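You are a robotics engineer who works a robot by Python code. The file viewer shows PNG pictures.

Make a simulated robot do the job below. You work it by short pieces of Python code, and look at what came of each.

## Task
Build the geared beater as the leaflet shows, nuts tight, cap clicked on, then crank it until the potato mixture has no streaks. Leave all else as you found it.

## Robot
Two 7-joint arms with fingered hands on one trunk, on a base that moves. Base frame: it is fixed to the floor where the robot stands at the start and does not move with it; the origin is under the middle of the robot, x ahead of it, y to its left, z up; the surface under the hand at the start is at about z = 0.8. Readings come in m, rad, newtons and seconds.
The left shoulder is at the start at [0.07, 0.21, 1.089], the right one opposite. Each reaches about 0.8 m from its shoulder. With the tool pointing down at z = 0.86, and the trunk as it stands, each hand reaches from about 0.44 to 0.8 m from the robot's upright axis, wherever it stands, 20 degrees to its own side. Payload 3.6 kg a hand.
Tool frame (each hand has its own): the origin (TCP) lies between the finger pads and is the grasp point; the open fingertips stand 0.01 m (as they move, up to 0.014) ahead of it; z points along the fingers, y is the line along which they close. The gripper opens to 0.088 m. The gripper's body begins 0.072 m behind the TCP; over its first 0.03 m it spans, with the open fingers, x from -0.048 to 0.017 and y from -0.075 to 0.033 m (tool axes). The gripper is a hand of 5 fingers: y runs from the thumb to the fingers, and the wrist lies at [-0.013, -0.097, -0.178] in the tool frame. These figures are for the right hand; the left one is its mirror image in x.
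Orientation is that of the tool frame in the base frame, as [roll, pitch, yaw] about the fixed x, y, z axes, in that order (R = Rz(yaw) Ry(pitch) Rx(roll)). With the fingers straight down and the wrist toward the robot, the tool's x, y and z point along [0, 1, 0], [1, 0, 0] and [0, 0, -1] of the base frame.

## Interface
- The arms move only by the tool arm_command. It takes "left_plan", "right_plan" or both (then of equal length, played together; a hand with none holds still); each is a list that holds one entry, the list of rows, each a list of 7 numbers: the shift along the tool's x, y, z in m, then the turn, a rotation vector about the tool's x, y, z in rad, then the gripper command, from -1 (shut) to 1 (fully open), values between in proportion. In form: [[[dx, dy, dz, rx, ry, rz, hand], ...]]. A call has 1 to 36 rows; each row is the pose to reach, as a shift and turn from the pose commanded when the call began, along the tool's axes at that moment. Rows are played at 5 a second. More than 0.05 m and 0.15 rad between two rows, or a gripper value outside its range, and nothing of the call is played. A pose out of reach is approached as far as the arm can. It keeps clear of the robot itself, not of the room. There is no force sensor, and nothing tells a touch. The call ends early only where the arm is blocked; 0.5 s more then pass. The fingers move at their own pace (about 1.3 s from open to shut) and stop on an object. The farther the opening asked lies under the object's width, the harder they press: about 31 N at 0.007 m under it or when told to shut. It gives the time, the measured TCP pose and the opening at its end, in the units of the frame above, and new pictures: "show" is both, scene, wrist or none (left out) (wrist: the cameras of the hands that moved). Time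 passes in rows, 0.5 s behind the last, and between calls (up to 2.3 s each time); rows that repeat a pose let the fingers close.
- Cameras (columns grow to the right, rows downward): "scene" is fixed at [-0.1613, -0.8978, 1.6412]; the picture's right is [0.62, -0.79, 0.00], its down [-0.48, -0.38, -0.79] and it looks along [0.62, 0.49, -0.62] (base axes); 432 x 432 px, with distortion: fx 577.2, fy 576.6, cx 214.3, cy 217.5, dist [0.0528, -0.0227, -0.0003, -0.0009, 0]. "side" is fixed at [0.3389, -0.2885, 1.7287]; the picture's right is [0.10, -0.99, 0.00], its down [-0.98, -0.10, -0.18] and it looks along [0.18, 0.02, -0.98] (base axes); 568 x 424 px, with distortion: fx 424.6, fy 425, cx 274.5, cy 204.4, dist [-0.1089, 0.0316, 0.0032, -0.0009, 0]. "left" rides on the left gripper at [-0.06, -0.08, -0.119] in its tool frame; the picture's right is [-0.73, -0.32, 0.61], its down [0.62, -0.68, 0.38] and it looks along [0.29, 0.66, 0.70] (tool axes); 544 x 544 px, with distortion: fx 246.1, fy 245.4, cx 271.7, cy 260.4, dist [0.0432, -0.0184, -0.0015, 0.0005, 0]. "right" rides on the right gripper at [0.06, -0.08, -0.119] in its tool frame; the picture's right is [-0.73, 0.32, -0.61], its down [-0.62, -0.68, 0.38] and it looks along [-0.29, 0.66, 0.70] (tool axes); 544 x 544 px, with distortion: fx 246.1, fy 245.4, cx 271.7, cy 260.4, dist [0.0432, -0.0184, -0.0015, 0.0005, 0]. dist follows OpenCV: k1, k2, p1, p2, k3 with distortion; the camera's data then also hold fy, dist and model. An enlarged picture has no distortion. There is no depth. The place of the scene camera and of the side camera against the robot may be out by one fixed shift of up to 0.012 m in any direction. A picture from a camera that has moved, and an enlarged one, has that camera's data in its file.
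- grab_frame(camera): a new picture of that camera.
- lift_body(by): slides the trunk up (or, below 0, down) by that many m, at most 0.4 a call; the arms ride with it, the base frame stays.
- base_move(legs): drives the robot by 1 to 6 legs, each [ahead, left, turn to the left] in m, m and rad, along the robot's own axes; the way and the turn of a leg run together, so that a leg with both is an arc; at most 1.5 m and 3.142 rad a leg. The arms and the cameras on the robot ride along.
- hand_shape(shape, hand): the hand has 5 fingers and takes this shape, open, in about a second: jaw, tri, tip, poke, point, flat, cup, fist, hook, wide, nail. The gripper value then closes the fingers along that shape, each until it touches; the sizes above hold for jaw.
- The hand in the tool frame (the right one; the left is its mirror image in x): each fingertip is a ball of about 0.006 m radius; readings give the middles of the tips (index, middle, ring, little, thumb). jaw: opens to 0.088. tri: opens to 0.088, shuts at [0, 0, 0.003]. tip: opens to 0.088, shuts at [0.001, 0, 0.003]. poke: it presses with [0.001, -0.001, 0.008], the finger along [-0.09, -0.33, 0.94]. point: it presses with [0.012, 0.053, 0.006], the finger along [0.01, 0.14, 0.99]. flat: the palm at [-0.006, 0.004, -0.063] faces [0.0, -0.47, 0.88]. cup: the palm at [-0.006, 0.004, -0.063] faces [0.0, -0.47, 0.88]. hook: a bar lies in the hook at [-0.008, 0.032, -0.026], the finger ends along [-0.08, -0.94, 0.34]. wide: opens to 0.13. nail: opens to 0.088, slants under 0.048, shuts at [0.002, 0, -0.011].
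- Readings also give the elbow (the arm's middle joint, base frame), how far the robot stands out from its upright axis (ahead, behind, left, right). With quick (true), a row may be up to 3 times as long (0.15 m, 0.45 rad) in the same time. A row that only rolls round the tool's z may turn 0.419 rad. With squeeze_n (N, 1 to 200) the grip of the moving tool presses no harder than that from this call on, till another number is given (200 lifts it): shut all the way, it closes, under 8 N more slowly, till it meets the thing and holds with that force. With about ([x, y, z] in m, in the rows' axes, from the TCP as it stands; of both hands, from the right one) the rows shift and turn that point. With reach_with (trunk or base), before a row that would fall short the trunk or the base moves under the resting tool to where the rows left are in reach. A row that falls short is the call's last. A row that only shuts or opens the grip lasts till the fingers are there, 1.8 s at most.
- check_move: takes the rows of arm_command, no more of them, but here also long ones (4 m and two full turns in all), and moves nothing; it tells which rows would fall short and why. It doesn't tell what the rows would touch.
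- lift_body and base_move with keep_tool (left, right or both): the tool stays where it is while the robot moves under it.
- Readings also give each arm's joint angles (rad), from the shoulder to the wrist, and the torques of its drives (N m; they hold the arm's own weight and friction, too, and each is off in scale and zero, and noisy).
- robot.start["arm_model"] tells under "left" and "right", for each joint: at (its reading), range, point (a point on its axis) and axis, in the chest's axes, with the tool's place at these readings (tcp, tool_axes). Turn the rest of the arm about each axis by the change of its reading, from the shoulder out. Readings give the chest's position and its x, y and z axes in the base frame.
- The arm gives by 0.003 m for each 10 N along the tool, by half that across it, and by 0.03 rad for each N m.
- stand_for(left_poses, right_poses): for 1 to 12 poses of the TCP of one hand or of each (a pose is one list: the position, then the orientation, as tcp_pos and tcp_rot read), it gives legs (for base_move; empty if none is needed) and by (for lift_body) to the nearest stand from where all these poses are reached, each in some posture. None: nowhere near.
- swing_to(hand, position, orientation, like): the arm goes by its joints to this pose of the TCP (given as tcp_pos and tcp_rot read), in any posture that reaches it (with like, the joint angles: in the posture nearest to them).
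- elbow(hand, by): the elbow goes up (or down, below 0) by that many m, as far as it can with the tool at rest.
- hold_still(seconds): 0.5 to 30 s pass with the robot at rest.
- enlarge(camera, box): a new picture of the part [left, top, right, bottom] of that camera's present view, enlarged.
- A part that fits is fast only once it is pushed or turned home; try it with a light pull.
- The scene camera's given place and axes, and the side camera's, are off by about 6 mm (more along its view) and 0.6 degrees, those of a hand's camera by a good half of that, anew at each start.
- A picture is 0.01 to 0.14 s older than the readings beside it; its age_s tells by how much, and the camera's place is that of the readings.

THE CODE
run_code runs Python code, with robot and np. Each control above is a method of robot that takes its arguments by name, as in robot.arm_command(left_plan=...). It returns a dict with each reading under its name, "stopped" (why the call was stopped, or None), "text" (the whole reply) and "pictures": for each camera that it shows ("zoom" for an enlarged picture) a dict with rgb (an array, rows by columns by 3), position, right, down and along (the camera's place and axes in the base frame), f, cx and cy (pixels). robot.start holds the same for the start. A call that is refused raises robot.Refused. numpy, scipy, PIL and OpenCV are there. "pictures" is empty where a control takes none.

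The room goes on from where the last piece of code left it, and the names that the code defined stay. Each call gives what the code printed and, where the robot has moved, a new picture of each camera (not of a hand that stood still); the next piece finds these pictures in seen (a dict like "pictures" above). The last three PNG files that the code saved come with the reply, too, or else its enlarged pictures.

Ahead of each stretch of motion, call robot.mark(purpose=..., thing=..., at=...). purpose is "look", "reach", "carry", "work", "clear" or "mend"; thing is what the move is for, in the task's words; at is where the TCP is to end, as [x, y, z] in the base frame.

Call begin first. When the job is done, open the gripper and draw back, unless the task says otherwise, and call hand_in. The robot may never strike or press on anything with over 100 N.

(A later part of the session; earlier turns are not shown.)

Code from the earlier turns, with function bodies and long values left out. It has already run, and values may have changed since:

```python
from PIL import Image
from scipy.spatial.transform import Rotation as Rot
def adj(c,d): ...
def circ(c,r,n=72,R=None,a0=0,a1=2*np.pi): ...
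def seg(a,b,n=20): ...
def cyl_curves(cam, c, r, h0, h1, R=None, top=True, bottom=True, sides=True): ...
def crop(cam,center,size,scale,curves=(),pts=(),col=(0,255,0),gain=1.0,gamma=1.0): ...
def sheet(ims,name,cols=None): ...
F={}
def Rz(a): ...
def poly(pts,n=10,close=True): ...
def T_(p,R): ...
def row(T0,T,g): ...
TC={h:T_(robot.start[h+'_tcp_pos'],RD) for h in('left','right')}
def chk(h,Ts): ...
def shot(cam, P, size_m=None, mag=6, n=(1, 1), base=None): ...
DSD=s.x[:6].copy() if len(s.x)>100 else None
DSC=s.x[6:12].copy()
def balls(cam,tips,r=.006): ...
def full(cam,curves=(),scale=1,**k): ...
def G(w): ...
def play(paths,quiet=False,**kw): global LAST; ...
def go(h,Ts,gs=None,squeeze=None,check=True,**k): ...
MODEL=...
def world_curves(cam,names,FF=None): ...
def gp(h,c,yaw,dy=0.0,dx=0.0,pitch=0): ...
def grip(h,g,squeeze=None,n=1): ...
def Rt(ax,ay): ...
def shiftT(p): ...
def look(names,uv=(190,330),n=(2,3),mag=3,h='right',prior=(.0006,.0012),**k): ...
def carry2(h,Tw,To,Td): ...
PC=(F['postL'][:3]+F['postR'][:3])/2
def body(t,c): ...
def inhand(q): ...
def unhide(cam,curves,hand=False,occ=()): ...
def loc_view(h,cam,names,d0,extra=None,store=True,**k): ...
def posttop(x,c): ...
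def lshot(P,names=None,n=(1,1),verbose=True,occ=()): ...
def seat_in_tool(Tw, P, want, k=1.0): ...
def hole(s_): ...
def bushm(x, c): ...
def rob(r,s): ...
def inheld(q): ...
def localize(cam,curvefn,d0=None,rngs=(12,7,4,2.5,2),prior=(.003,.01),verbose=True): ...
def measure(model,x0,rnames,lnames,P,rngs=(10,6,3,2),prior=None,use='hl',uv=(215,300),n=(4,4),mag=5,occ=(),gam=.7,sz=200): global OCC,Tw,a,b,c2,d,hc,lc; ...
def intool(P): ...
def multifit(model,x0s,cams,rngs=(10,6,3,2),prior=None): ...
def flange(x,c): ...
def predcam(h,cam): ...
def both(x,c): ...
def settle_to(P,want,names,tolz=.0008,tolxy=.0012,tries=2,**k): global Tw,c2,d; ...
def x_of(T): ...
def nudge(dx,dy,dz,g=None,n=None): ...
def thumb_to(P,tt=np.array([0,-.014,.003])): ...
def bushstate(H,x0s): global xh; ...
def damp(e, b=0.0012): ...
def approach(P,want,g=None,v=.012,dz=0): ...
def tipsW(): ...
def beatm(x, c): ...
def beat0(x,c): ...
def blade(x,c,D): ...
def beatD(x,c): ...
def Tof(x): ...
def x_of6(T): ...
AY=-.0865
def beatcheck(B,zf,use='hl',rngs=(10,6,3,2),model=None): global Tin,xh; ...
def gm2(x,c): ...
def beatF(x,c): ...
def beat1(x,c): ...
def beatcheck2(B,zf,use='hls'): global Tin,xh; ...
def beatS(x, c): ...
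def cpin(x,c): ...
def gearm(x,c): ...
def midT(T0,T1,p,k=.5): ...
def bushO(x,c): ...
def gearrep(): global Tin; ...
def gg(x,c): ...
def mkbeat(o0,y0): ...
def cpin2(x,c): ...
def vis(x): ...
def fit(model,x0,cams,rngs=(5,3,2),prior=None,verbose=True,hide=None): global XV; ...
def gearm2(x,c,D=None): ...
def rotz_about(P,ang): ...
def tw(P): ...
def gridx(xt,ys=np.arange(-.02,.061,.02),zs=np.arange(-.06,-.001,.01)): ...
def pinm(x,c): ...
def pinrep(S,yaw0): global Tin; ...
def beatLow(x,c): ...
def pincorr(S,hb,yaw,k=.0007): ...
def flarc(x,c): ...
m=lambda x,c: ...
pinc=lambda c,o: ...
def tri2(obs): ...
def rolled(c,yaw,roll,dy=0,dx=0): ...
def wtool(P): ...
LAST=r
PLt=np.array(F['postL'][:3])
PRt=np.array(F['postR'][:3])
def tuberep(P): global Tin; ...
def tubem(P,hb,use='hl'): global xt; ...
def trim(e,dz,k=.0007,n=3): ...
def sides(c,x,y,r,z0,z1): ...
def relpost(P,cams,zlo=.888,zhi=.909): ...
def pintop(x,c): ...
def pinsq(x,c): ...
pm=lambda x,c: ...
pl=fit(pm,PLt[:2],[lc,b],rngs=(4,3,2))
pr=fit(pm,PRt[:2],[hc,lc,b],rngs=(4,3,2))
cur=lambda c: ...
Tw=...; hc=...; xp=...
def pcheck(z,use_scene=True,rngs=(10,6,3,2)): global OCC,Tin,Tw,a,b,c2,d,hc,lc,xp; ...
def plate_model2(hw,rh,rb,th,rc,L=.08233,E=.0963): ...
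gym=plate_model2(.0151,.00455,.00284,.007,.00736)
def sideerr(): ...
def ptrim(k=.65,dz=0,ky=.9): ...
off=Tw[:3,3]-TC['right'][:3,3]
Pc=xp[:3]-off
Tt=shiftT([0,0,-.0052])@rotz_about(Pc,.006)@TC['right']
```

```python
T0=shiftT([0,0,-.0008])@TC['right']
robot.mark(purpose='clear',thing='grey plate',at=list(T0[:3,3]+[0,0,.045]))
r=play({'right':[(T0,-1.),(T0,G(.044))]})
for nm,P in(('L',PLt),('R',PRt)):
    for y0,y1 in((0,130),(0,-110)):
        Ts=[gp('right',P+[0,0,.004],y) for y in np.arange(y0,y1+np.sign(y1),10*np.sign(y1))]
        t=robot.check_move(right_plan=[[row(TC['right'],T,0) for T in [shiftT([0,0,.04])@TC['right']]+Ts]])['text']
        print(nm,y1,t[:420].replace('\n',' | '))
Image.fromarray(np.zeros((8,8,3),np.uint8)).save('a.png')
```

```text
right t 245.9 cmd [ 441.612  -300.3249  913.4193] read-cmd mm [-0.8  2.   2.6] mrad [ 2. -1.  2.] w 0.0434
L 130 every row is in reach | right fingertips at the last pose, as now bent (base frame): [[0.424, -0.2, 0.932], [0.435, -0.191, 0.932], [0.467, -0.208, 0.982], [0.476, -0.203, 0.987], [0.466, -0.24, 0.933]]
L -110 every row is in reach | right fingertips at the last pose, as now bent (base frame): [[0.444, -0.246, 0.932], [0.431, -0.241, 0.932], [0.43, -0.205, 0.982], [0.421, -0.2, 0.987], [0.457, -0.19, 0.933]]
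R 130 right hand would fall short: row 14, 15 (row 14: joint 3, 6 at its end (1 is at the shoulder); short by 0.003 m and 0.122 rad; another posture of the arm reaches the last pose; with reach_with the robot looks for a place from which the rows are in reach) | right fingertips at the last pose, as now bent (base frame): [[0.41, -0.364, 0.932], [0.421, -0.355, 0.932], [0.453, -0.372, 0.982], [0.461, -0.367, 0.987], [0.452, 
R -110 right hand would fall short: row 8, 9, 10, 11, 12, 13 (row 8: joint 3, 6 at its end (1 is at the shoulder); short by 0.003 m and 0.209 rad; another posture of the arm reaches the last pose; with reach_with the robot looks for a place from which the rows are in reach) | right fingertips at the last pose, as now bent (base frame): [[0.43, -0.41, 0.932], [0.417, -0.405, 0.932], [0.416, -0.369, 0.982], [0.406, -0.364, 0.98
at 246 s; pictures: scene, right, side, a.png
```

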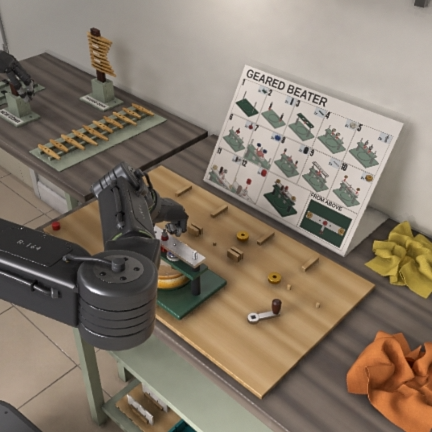

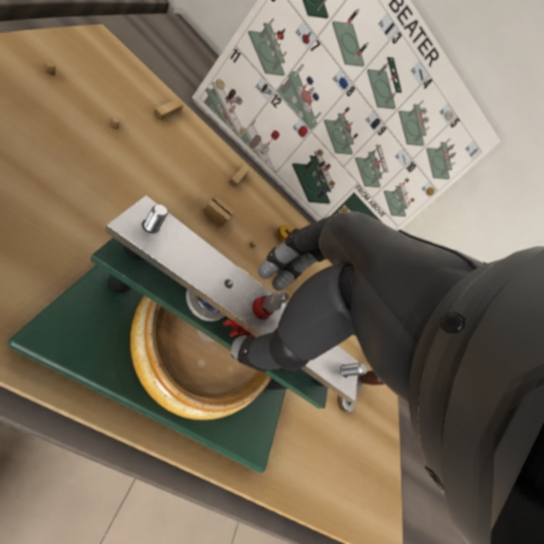

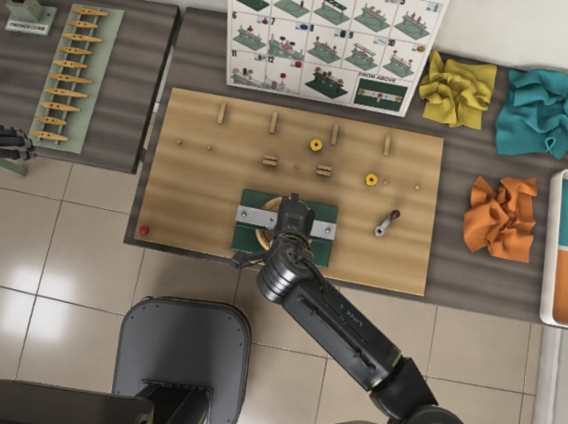

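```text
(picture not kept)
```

```python
def nutm(x,c): # top centre, tilt, yaw of a corner
    R=Rt(x[3],x[4])@Rz(x[5]); o=x[:3]; xv=vis(x); dv=c['position']-xv[:3]; av=np.arctan2(dv[1],dv[0])
    an=np.arange(12)*np.pi/6; V=np.stack([NR*np.cos(an),NR*np.sin(an),0*an],1)
    out=poly(o+V@R.T,7)+[circ(o,.0043,R=R)]
    for k in range(12):
        if np.cos(xv[5]+an[k]+np.pi/12-av)>.2 and dv[2]<3*np.hypot(*dv[:2]):
            p0,p1=V[k]-[0,0,NH],V[(k+1)%12]-[0,0,NH]; out.append(seg(o+R@(p0+.1*(p1-p0)),o+R@(p1-.1*(p1-p0)),7))
    return out
NR=.0132; NH=.009
ims=[]
for nm in('nut1','nut2'):
    P=np.array(F[nm][:3]); a=adj(shot('scene',P),DSC); b=adj(shot('side',P),DSD)
    x=multifit(nutm,[[*P,0,0,y] for y in(0,.13,.26,.39)],[a,b],rngs=(3,2),prior=[1,1,1,.002,.002,1]); F[nm+'p']=x; print(np.degrees(x[5])%30)
    ims+=[crop(a,P,150,3,nutm(x,a),gamma=.8),crop(b,P,150,3,nutm(x,b),gamma=.8)]
sheet(ims,'a.png')
```

```text
best 0.86 [ 633.53 -346.59  819.81    0.25   -0.79 -115.36]
23.39047597637299
best 0.76 [ 567.4  -474.6   820.14    0.24   -0.54  268.16]
15.364376319160412
at 246 s; pictures: a.png
```

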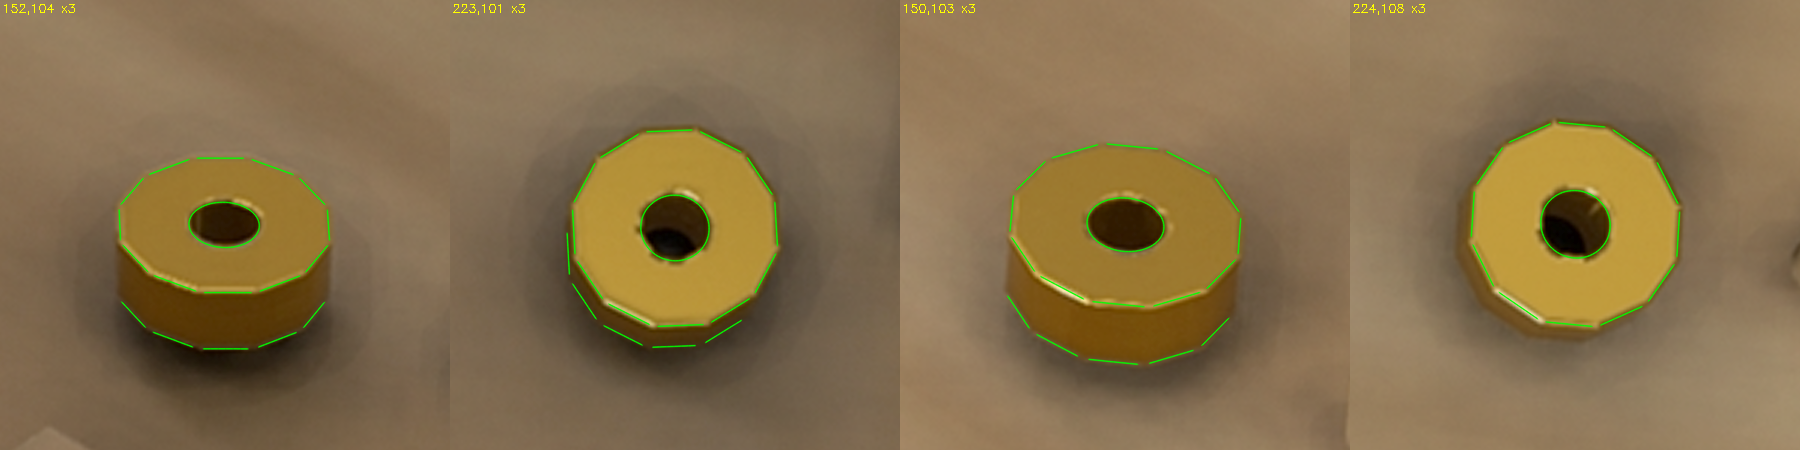

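```python
N2=F['nut2p'][:3].copy(); N1=F['nut1p'][:3].copy()
Th=gp('right',N2+[0,0,.016],30.4,dy=-.001,dx=0)
robot.mark(purpose='reach',thing='brass nut (right)',at=list(Th[:3,3]))
T0=TC['right']; up=shiftT([0,0,.052])@T0
r=go('right',[up,midT(T0,Th,[.52,-.40,.955],.55),shiftT([0,0,.035])@Th,Th],[G(.044),G(.04),G(.04),G(.04)],blend=.03)
OCC=[]
for nm in('nut1','nut2'): F[nm]=F[nm+'p']; MODEL[nm]=nutm
c2,d,Tw=look(['nut2','nut1','crank'],uv=(215,330),n=(4,4),mag=4,prior=(.0008,.0008))
print('in tool',intool(N2))
a=adj(shot('scene',N2),DSC); tp=np.array(LAST['right_fingertips'])[[0,1,4]]@Tw[:3,:3].T+Tw[:3,3]
sheet([full(c2,world_curves(c2,['nut1','nut2','crank'])+balls(c2,tp),.35,gamma=.7),crop(a,N2,300,2,world_curves(a,['nut2'])+balls(a,tp),gamma=.7)],'b.png')
b=adj(shot('side',PC,n=(2,1)),DSD); lc=lshot((360,110),['postL','postR','cap','nut1','green'],n=(2,3)); a=adj(shot('scene',PC,n=(2,2)),DSC)
xp=fit(gym,np.r_[xp[:2],.9104,0,0,AY],[b,lc],rngs=(5,3,2))
sheet([crop(b,xp[:3],(700,430),1.3,gym(xp,b),gamma=.7),crop(lc,xp[:3]-[0,0,.02],(500,700),.8,gym(xp,lc),gamma=.7)],'a.png')
```

```text
right t 248.5 cmd [ 566.7649 -478.5953  838.636 ] read-cmd mm [2.  1.1 2.2] mrad [-0.  1. -2.] w 0.0404
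loc [ 0.37 -0.19  0.74  1.38  0.26  0.27] med 0.49 n 633
toolW [ 570.9431 -475.0872  837.0036] -cmd [ 4.18  3.51 -1.63] mrad [ 1.1  0.8 -2.1]
in tool [ 2.1827 -2.8106 16.8708]
left cam moved [-0.3  -0.31 -0.    0.16  0.62 -0.25]
fit [ 441.84 -296.65  910.61   -1.05    6.1   -87.59] med|r| 0.36 n 905
at 249 s; pictures: scene, right, side, b.png, a.png
```

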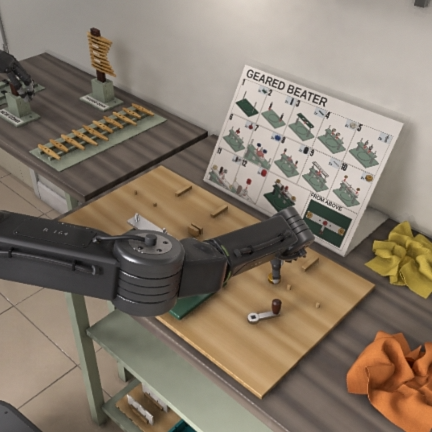

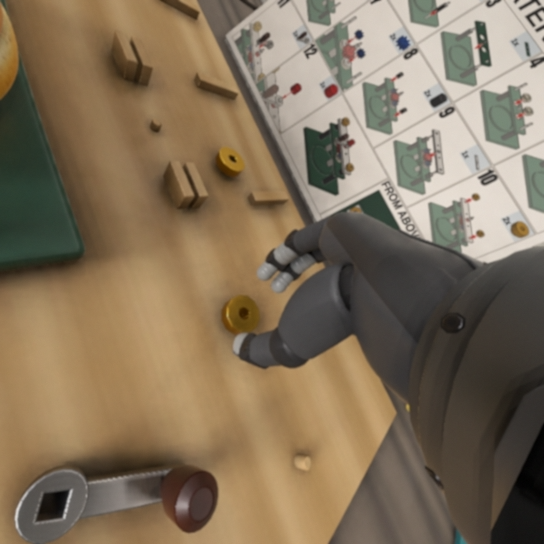

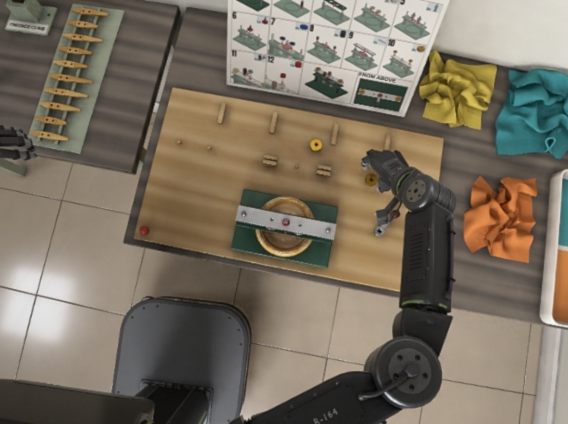

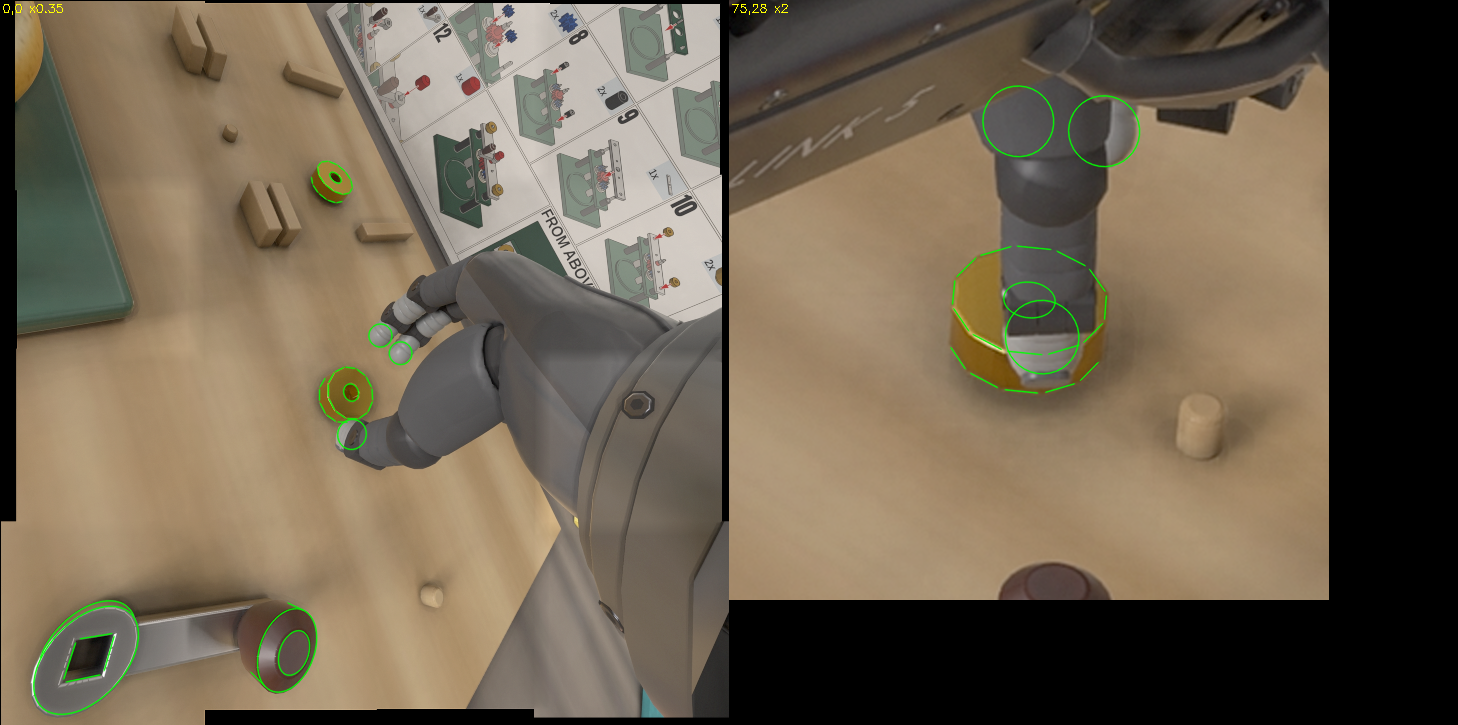

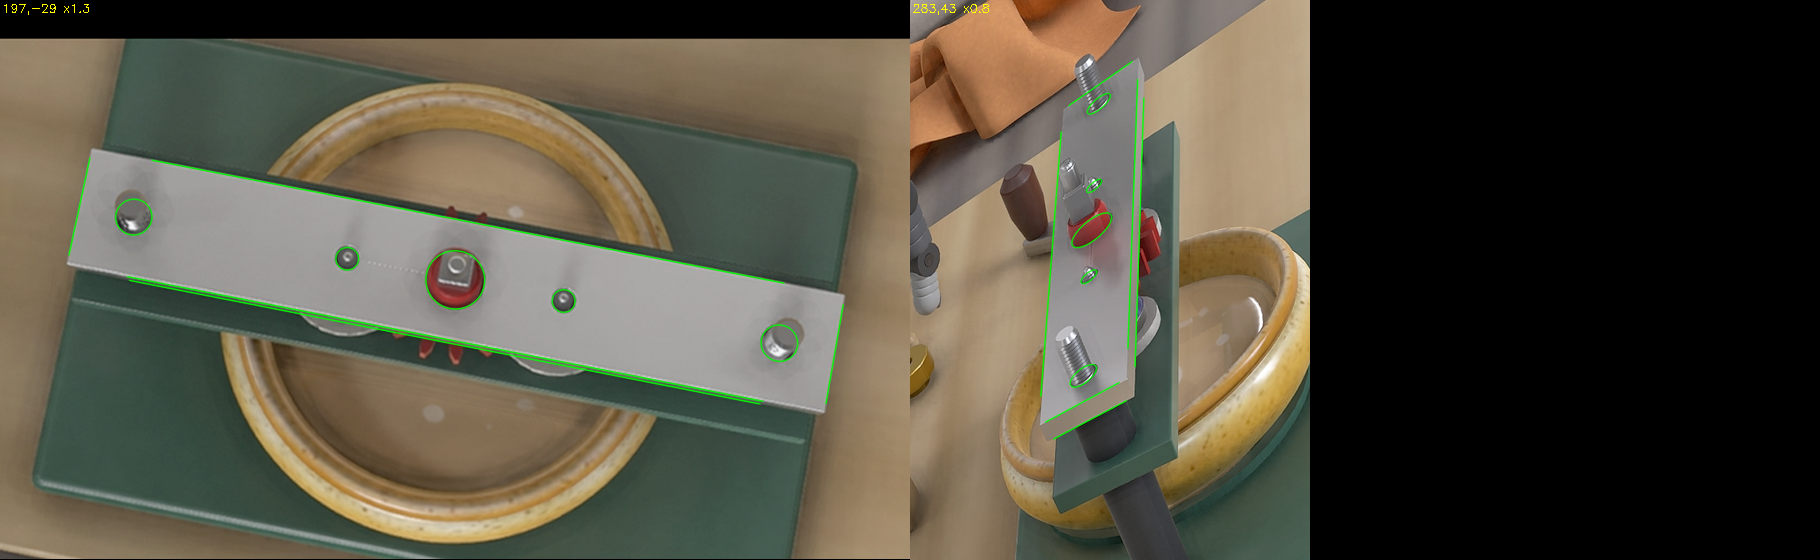

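```python
F['grey']=xp.copy(); MODEL['grey']=gym
robot.mark(purpose='reach',thing='brass nut (right)',at=list(N2))
r=approach(N2,np.array([0,-.0012,-.0015]),g=G(.036),v=.008)
c2,d,Tw=look(['nut2','nut1','crank'],uv=(215,330),n=(4,4),mag=4,prior=(.0008,.0008))
e=intool(N2); print('in tool',e,LAST['right_fingertips'])
def nutpick(N,refs):
    global c2,d,Tw,hc,a,xn
    r=grip('right',-1.,14); print(LAST['right_fingertips'])
    r=nudge(0,0,.02,n=4)
    c2,d,Tw=look(refs,uv=(215,330),n=(4,4),mag=4,prior=(.0006,.0006)); hc=c2; hc['hand']=True
    a=adj(shot('scene',N+[0,0,.02]),DSC); b=adj(shot('side',N+[0,0,.02]),DSD)
    return a,b
if abs(e[0])<1.5 and abs(e[1]+1.2)<1.8 and -3<e[2]<0:
    robot.mark(purpose='carry',thing='brass nut (right)',at=[.433,-.383,.94])
    a,b=nutpick(N2,['nut1','crank'])
    xn=multifit(nutm,[[*(N2+[0,0,z]),0,0,F['nut2'][5]] for z in(.018,.021)],[hc,a,b],rngs=(8,5,3,2))
    print('in tool',intool(xn))
    sheet([crop(c,xn[:3],s_,500/s_,nutm(xn,c),gamma=.7) for c,s_ in((hc,300),(a,200),(b,150))],'a.png')
else: Image.fromarray(np.zeros((8,8,3),np.uint8)).save('a.png')
```

```text
right t 249.8 cmd [ 565.4593 -478.1036  820.2683] read-cmd mm [1.4 1.3 2.3] mrad [-0.  1. -2.] w 0.0362
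loc [-0.1   0.62 -0.81  2.07 -1.24  0.79] med 0.57 n 584
toolW [ 568.7634 -473.4304  817.3962] -cmd [ 3.3   4.67 -2.87] mrad [ 1.8 -0.7 -1.6]
in tool [-0.3208 -1.7617 -2.7429] [[0.0073, 0.0239, 0.0032], [-0.0082, 0.0237, 0.0026], [-0.0204, -0.0058, -0.0464], [-0.031, -0.0076, -0.0519], [-0.0005, -0.0239, 0.002]]
right t 251.2 cmd [ 565.4593 -478.1036  820.2683] read-cmd mm [1.4 1.2 2.1] mrad [-0.  1. -2.] w 0.0212
[[0.007, 0.0163, 0.0036], [-0.0072, 0.0169, 0.0035], [-0.0214, -0.0058, -0.0494], [-0.0305, -0.0072, -0.0535], [0.0011, -0.016, 0.0022]]
right t 252.6 cmd [ 565.4593 -478.1036  840.2683] read-cmd mm [0.6 2.9 1.7] mrad [-0.  1. -2.] w 0.0184
loc [ 0.71 -0.38 -0.26  0.25 -0.03  0.85] med 0.47 n 488
toolW [ 568.6185 -473.0605  837.2451] -cmd [ 3.16  5.04 -3.02] mrad [-0.1  0.5 -1.5]
best 0.47 [ 569.67 -474.11  839.69   10.65   24.64  255.68]
in tool [-1.4353  0.3777 -2.4502]
at 253 s; pictures: scene, right, side, a.png
```

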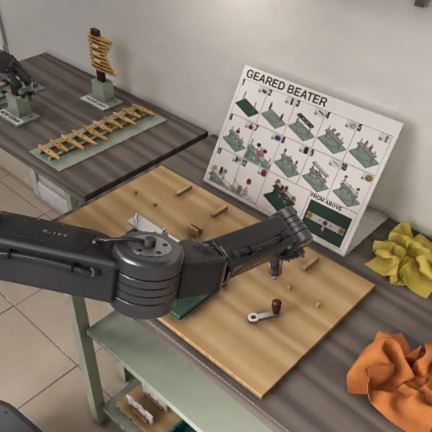

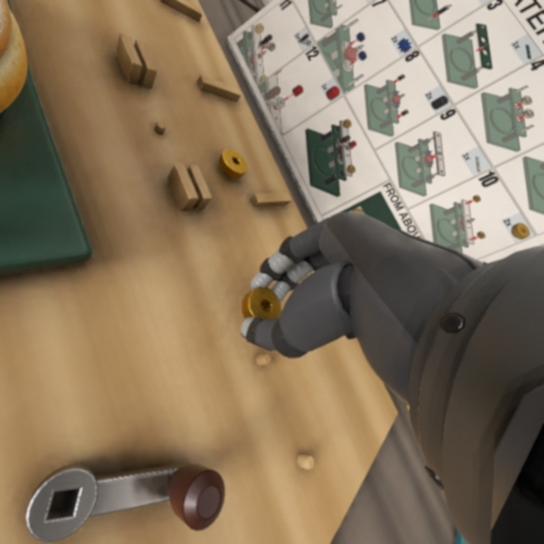

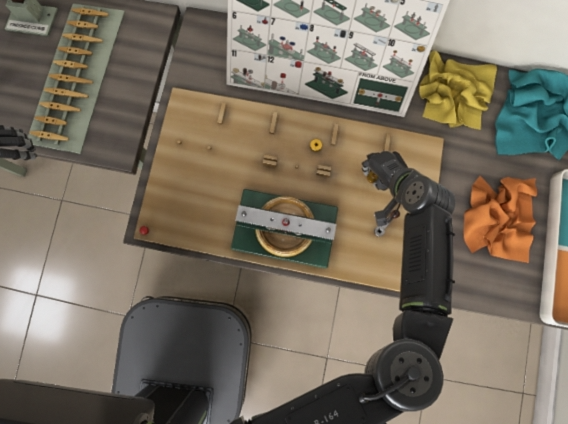

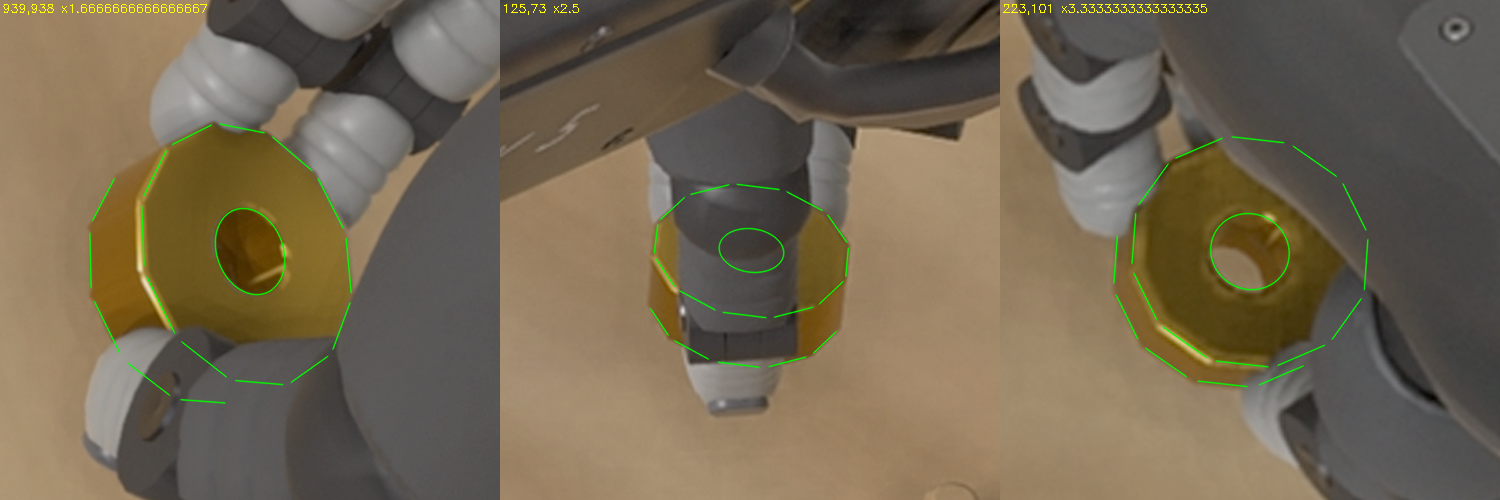

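```python
To=Tof(xn); Tin=np.linalg.inv(Tw)@To
PRt=np.r_[pr,.9268]; PLt=np.r_[pl,.9268]
Td=Tof(np.r_[PRt+[0,0,.014+.005],0,0,xn[5]+np.radians(60)])
Tt=carry2('right',Tw,To,Td)
print(Tt[:3,3])
T0=TC['right']
r=go('right',[midT(T0,Tt,[.555,-.47,.90],.2),midT(T0,Tt,[.47,-.41,.972],.8),shiftT([0,0,.018])@Tt,Tt],v=.038,blend=.025)
RN=['grey','green','postL','shortR','nut1']; LN=['postL','cap','nut1','shortL','grey']
MODEL['postL']=MODEL['postR']=lambda x,c:[circ(x[:3],.003)]+sides(c,x[0],x[1],.004,.912,.925)
def nutrep(P):
    global Tin
    n=Rt(*xn[3:5])[:,2]; Tin=np.linalg.inv(Tw)@Tof(xn)
    print('top',(xn[:3]-P)*1000,'bottom',(xn[:3]-.014*n-P)*1000,'yaw',np.degrees(xn[5]).round(1),'in tool',intool(xn),'w',LAST['right_width'])
def nutmeas(P,ht_,use='hl',rngs=(8,5,3,2),x0=None):
    global xn
    xn=measure(nutm,x0 if x0 is not None else (lambda Tw:x_of6(Tw@Tin)),RN,LN,P+[0,0,ht_-.008],occ=[(P[0],P[1],.0135,P[2]+ht_-.009,P[2]+ht_)],use=use,sz=240,rngs=rngs,uv=(200,270)); nutrep(P)
nutmeas(PRt,.019)
```

```text
[ 0.4306 -0.3843  0.9463]
right t 255.4 cmd [ 430.553  -384.2671  946.3373] read-cmd mm [0.1 0.7 2.1] mrad [ 3.  3. -3.] w 0.0184
loc [ 0.48  0.67 -0.81  2.4   0.66  1.78] med 0.42 n 663
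toolW [ 432.7451 -380.1227  943.2543] -cmd [ 2.19  4.14 -3.08] mrad [ 5.1  3.3 -1.4]
left cam moved [-0.2  -0.21 -0.13 -0.29  1.03 -0.42]
fit [ 433.47 -380.8   946.4    40.15   46.75 1319.12] med|r| 0.4 n 254
top [-1.6274 -1.9262 19.5971] bottom [-2.2816 -1.3644  5.6237] yaw 75.6 in tool [-0.774  -0.6184 -3.1427] w 0.0184
at 255 s; pictures: scene, right, side, a.png
```

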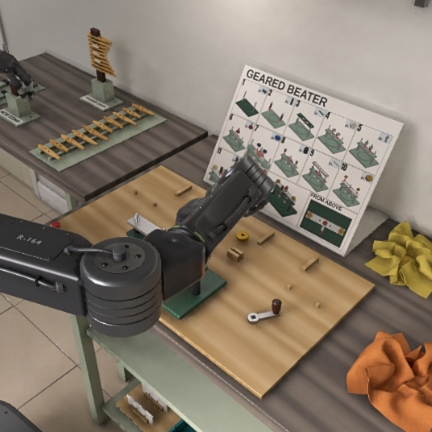

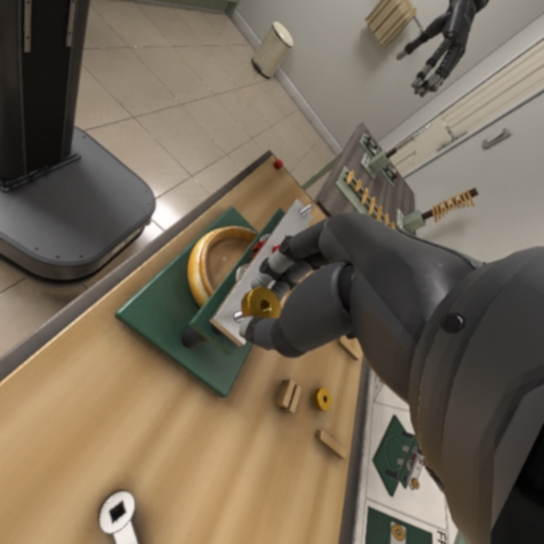

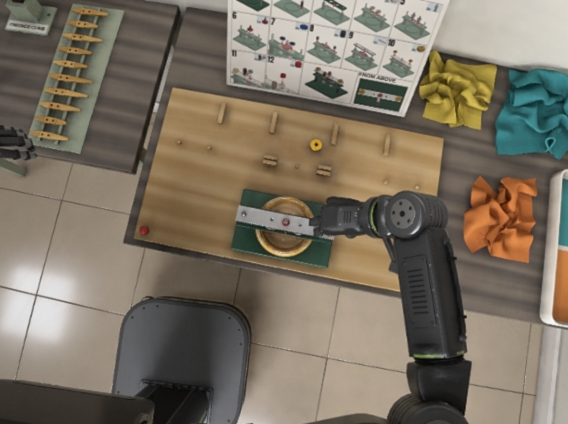

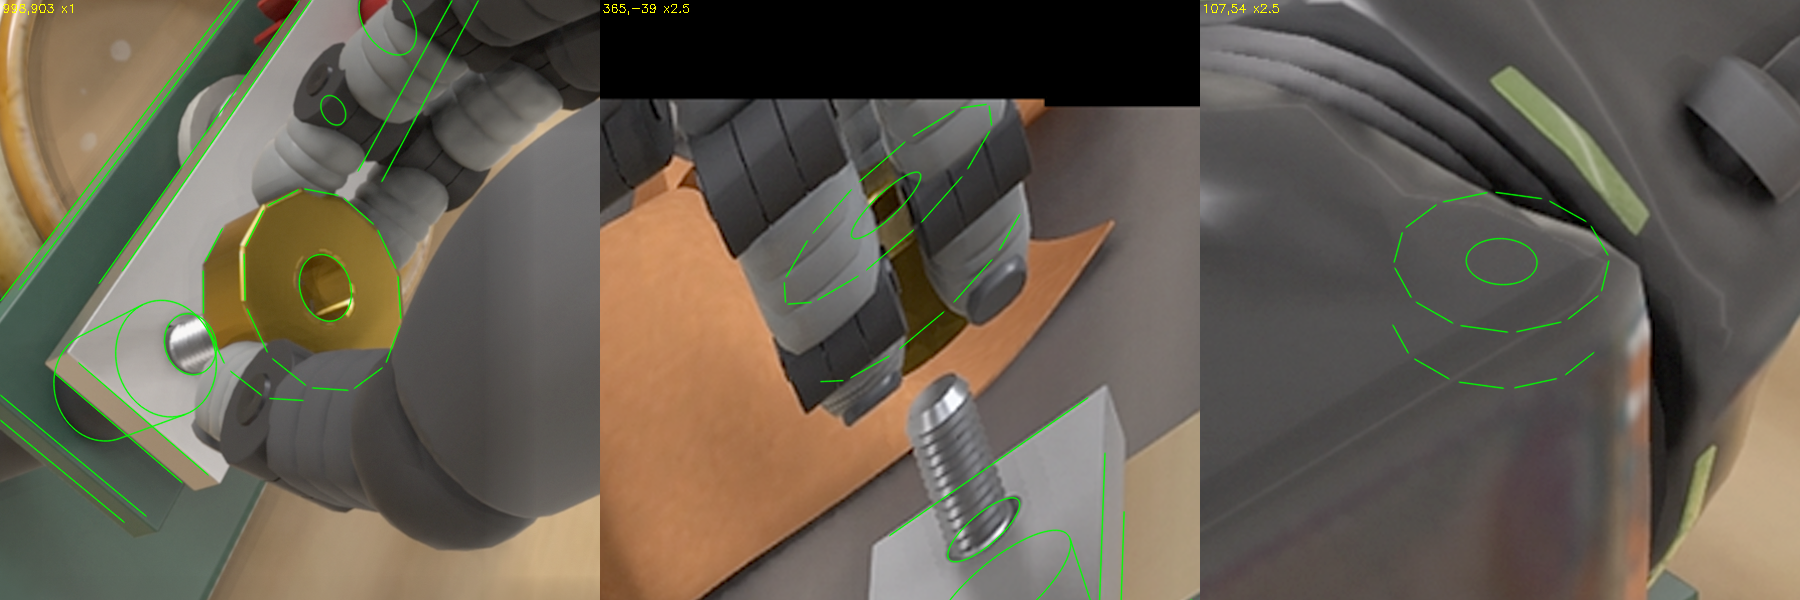

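```python
Tin0=np.linalg.inv(T_(np.zeros(3),np.eye(3)))  # placeholder
Rin=np.linalg.inv(Tw[:3,:3])@Td[:3,:3]
xa=fit(nutm,np.r_[(Tw@np.r_[-.00144,.00038,-.00245,1])[:3],.005,.003,Td_yaw if 0 else xn[5]],[hc],rngs=(5,3,2))
print('hand only',intool(xa),(xa[:3]-PRt)*1000)
xb_=np.r_[(Tw@np.r_[-.00144,.00038,-.00245,1])[:3],.005,.003,xn[5]]; print('from pick',(xb_[:3]-PRt)*1000)
b=adj(shot('side',PRt+[0,0,.015]),DSD)
cur=lambda c:nutm(xa,c)+world_curves(c,['postR','grey'])
sheet([crop(hc,PRt+[0,0,.005],450,2,cur(hc),gamma=.7),crop(b,PRt+[0,0,.015],225,4,cur(b),gamma=.6)],'a.png')
```

```text
fit [ 433.34 -380.97  946.67   25.19   39.6  1306.39] med|r| 0.36 n 143
hand only [-0.6528 -0.7832 -3.4191] [-1.7528 -2.0974 19.8677]
from pick [-0.9547 -0.9099 18.9378]
at 255 s; pictures: a.png
```

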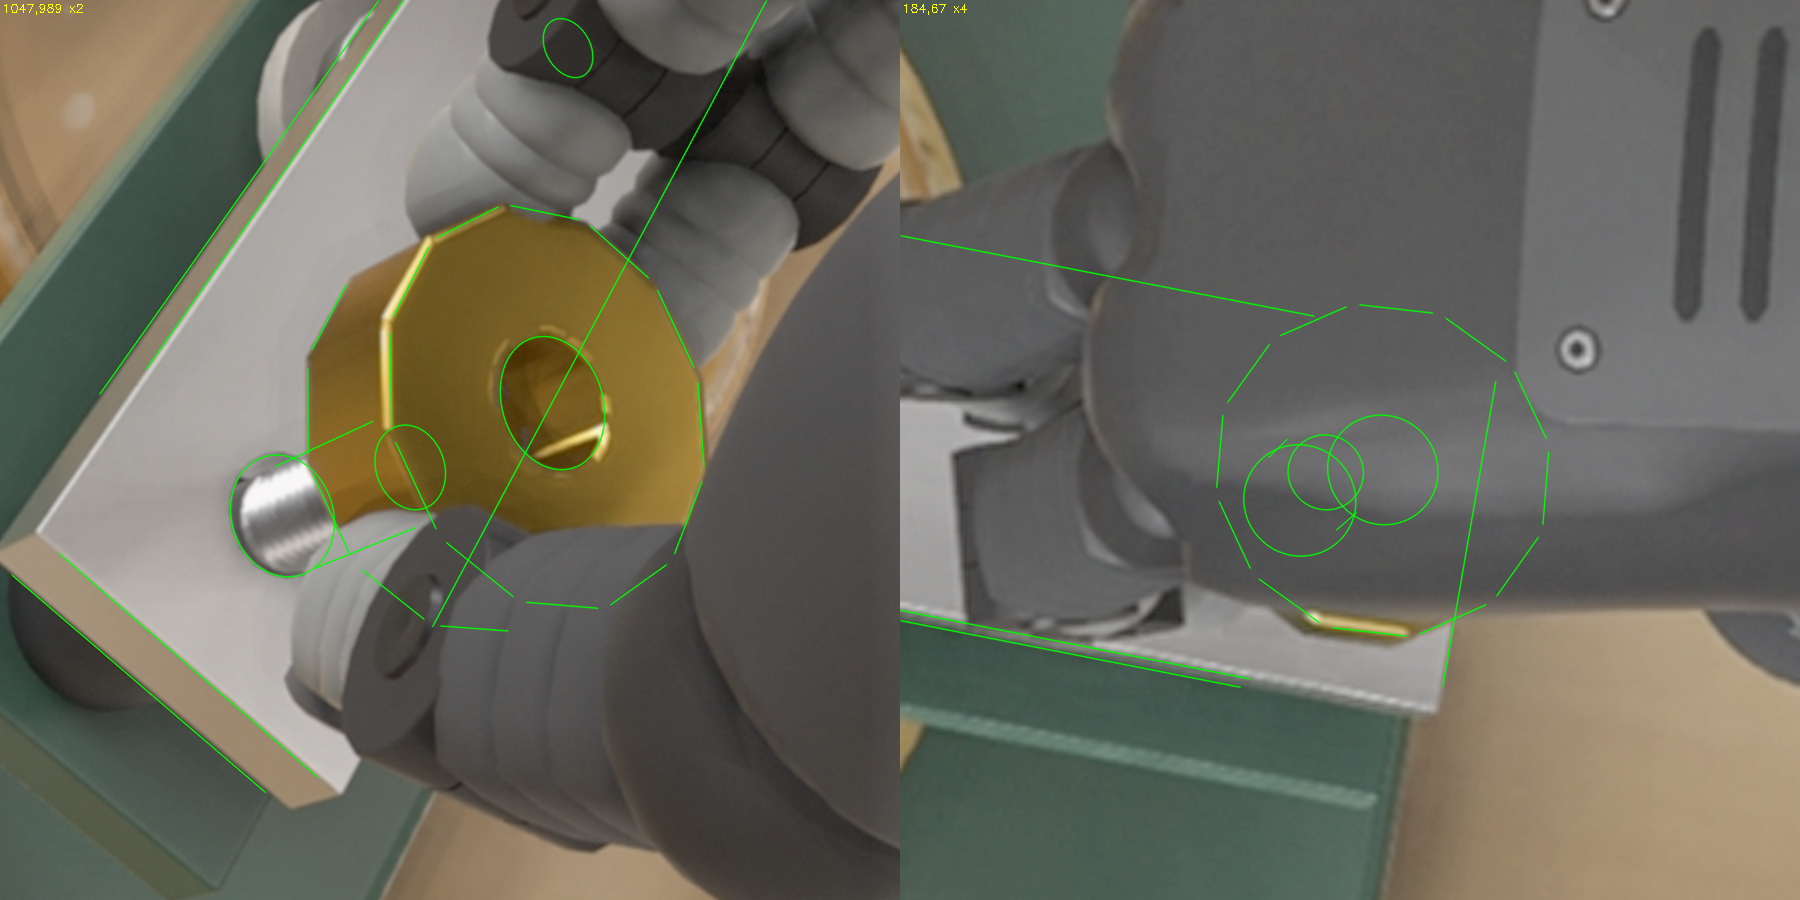

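```python
xn=xa.copy(); xn[3:5]*=.5; nutrep(PRt)
off=Tw[:3,3]-TC['right'][:3,3]; Pc=xn[:3]-off
Tt=shiftT([.0013,.0011,-.0035])@shiftT(Pc)@T_(np.zeros(3),Rot.from_rotvec([-.012,-.015,0]).as_matrix())@shiftT(-Pc)@TC['right']
r=go('right',Tt,v=.002,w=.02)
def nutm2(P,ht_,rngs=(6,4,3,2),prior=[1,1,1,.05,.05,1],x0=None):
    global xn,c2,d,Tw,hc,OCC,b,lc,a
    OCC=[(P[0],P[1],.0135,P[2]+ht_-.009,P[2]+ht_)]
    c2,d,Tw=look(RN,uv=(200,270),n=(4,4),mag=5,prior=(.0005,.0008)); hc=c2; hc['hand']=True; OCC=[]
    xn=fit(nutm,x_of6(Tw@Tin) if x0 is None else x0,[hc],rngs=rngs,prior=prior); nutrep(P)
    b=adj(shot('side',P+[0,0,.015]),DSD); lc=lshot((360,110),LN,n=(2,3),verbose=False); a=adj(shot('scene',P),DSC)
    cur=lambda c:nutm(xn,c)+world_curves(c,['postR','postL','grey'])
    Q=P+[0,0,ht_-.012]
    sheet([crop(hc,Q,450,500/450,cur(hc),gamma=.7),crop(b,Q,167,3,cur(b),gamma=.6),crop(lc,Q,200,2.5,cur(lc),gamma=.6),crop(a,Q,200,2.5,cur(a),gamma=.6)],'a.png')
RN=['grey','green','postL','nut1']
nutm2(PRt,.016)
```

```text
top [-1.7528 -2.0974 19.8677] bottom [-2.0299 -1.9211  5.8715] yaw 74.9 in tool [-0.6528 -0.7832 -3.4191] w 0.0184
right t 256.3 cmd [ 431.9043 -383.2082  942.8188] read-cmd mm [-0.8  1.3  2.5] mrad [ 5.  1. -0.] w 0.0186
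loc [ 0.53 -0.14 -1.57  1.58 -0.12  0.07] med 0.43 n 593
toolW [ 433.4352 -379.4395  939.3765] -cmd [ 1.53  3.77 -3.44] mrad [ 6.4  0.5 -0.3]
fit [ 434.01 -380.81  943.85    1.19  -28.51 1289.24] med|r| 0.41 n 143
top [-1.0778 -1.929  17.0529] bottom [-0.6786 -1.9123  3.0586] yaw 73.9 in tool [-0.732  -1.3248 -4.4666] w 0.0186
at 256 s; pictures: scene, right, side
```

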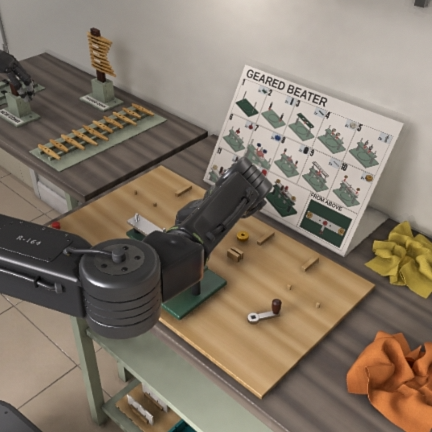

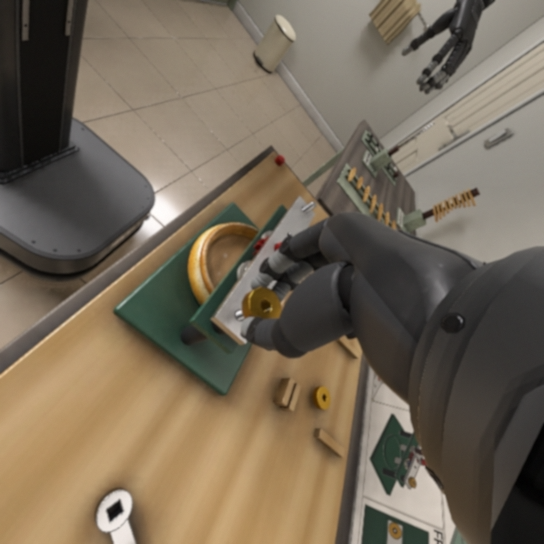

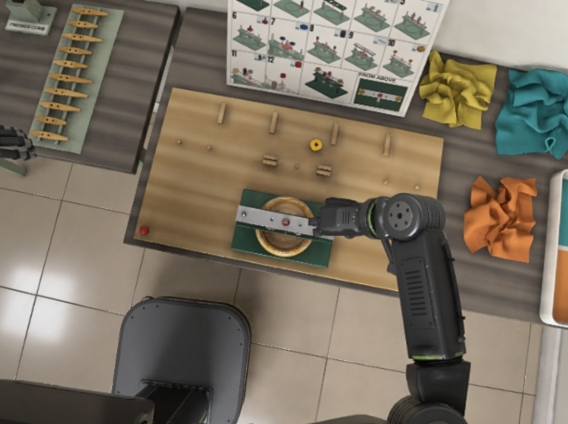

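```python
def sliver(x,c):
    cur=nutm(x,c)
    if c.get('hand'): return cur
    xv=vis(x); out=[]
    for k in range(12):
        an=xv[5]+k*np.pi/6+np.pi/12
        if np.cos(an-np.pi+.0)>.9: out.append(cur[k])
    return out
x0=np.r_[(Tw@np.r_[-.0015,.0003,-.0025,1])[:3],0,0,xn[5]]
xn=fit(sliver,x0,[hc,b],rngs=(4,3,2),prior=[1,1,.0002,.03,.03,1]); nutrep(PRt)
cur=lambda c:sliver(xn,c)+world_curves(c,['postR','postL','grey'])
Q=PRt+[0,0,.004]
sheet([crop(hc,Q,450,600/450,cur(hc),gamma=.7),crop(b,Q,150,4,cur(b),gamma=.6),crop(lc,Q,150,4,nutm(xn,lc)+cyl_curves(lc,xn[:3],.008,-.014,-.009,top=False)+world_curves(lc,['postR']),gamma=.5)],'a.png')
```

```text
fit [ 434.9  -379.6   942.11   25.72   14.33 1324.1 ] med|r| 0.43 n 142
top [-0.193  -0.7215 15.3119] bottom [-0.3935 -0.3614  1.318 ] yaw 75.9 in tool [-1.5613 -0.1412 -2.6824] w 0.0186
at 256 s; pictures: a.png
```

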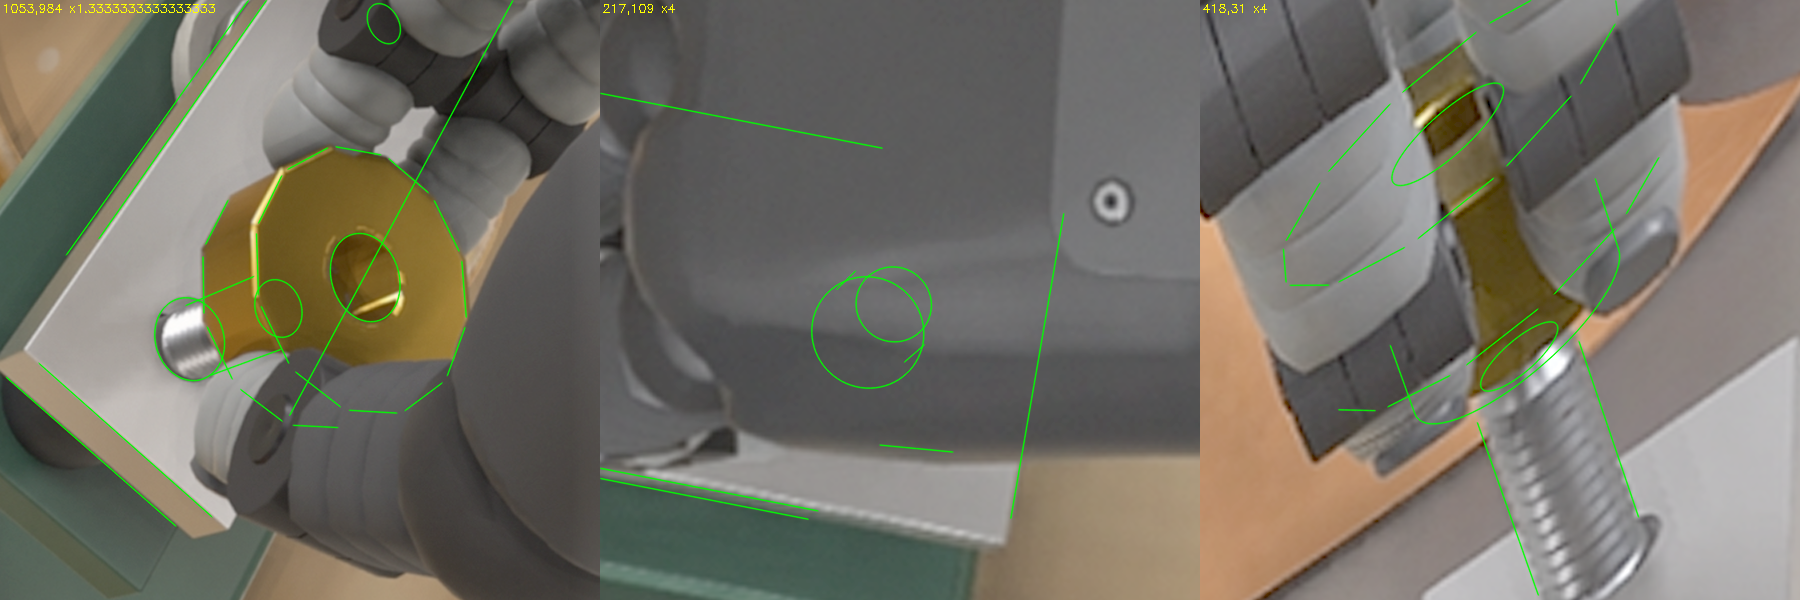

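```python
T0=TC['right'].copy()
r=play({'right':[(shiftT(v_)@T0,-1.) for v_ in([.0002,.0005,-.0002],[.0002,.0005,-.0012],[.0002,.0005,-.0028],[.0002,.0005,-.0045])]})
def nutm3(P,ht_,rngs=(6,4,3,2),prior=[1,1,.0006,.05,.05,1],x0=None,cams='h'):
    global xn,c2,d,Tw,hc,OCC,b,lc,a
    OCC=[(P[0],P[1],.0135,P[2]+ht_-.009,P[2]+ht_)]
    c2,d,Tw=look(RN,uv=(200,270),n=(4,4),mag=5,prior=(.0005,.0008)); hc=c2; hc['hand']=True; OCC=[]
    b=adj(shot('side',P+[0,0,.015]),DSD); lc=lshot((360,110),LN,n=(2,3),verbose=False); a=adj(shot('scene',P),DSC)
    cs=[dict(h=hc,l=lc,s=a,t=b)[k] for k in cams]
    xn=fit(nutm,x_of6(Tw@Tin) if x0 is None else x0,cs,rngs=rngs,prior=prior); nutrep(P)
    cur=lambda c:nutm(xn,c)+world_curves(c,['postR','postL','grey'])
    Q=P+[0,0,ht_-.012]
    sheet([crop(hc,Q,480,1,cur(hc),gamma=.7),crop(b,Q,160,3,cur(b),gamma=.6),crop(lc,Q,160,3,cur(lc),gamma=.6),crop(a,Q,160,3,cur(a),gamma=.6)],'a.png')
nutm3(PRt,.011); print(LAST['right_fingertips'],LAST['right_joint torques'])
```

```text
right t 257.5 cmd [ 432.1043 -382.7082  938.3188] read-cmd mm [0.8 0.8 1.6] mrad [ 7.  1. -0.] w 0.0186
loc [-0.98  1.42 -1.21  0.57 -0.03 -0.28] med 0.42 n 557
toolW [ 433.7469 -378.0235  934.2385] -cmd [ 1.64  4.68 -4.08] mrad [ 7.4  0.6 -0.6]
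fit [ 435.04 -378.43  937.34   21.78   14.95 1315.95] med|r| 0.33 n 139
top [-0.0539  0.4518 10.5413] bottom [-0.2632  0.7567 -3.4538] yaw 75.4 in tool [-1.4002 -0.3756 -3.0588] w 0.0186
[[0.008, 0.014, 0.0027], [-0.0084, 0.0156, 0.0029], [-0.0212, -0.0037, -0.0549], [-0.0307, -0.0052, -0.0586], [0.0, -0.0153, 0.002]] [7.4, -1.38, 6.07, -0.46, 0.53, 0.15, 0.02]
at 258 s; pictures: scene, right, side, a.png
```

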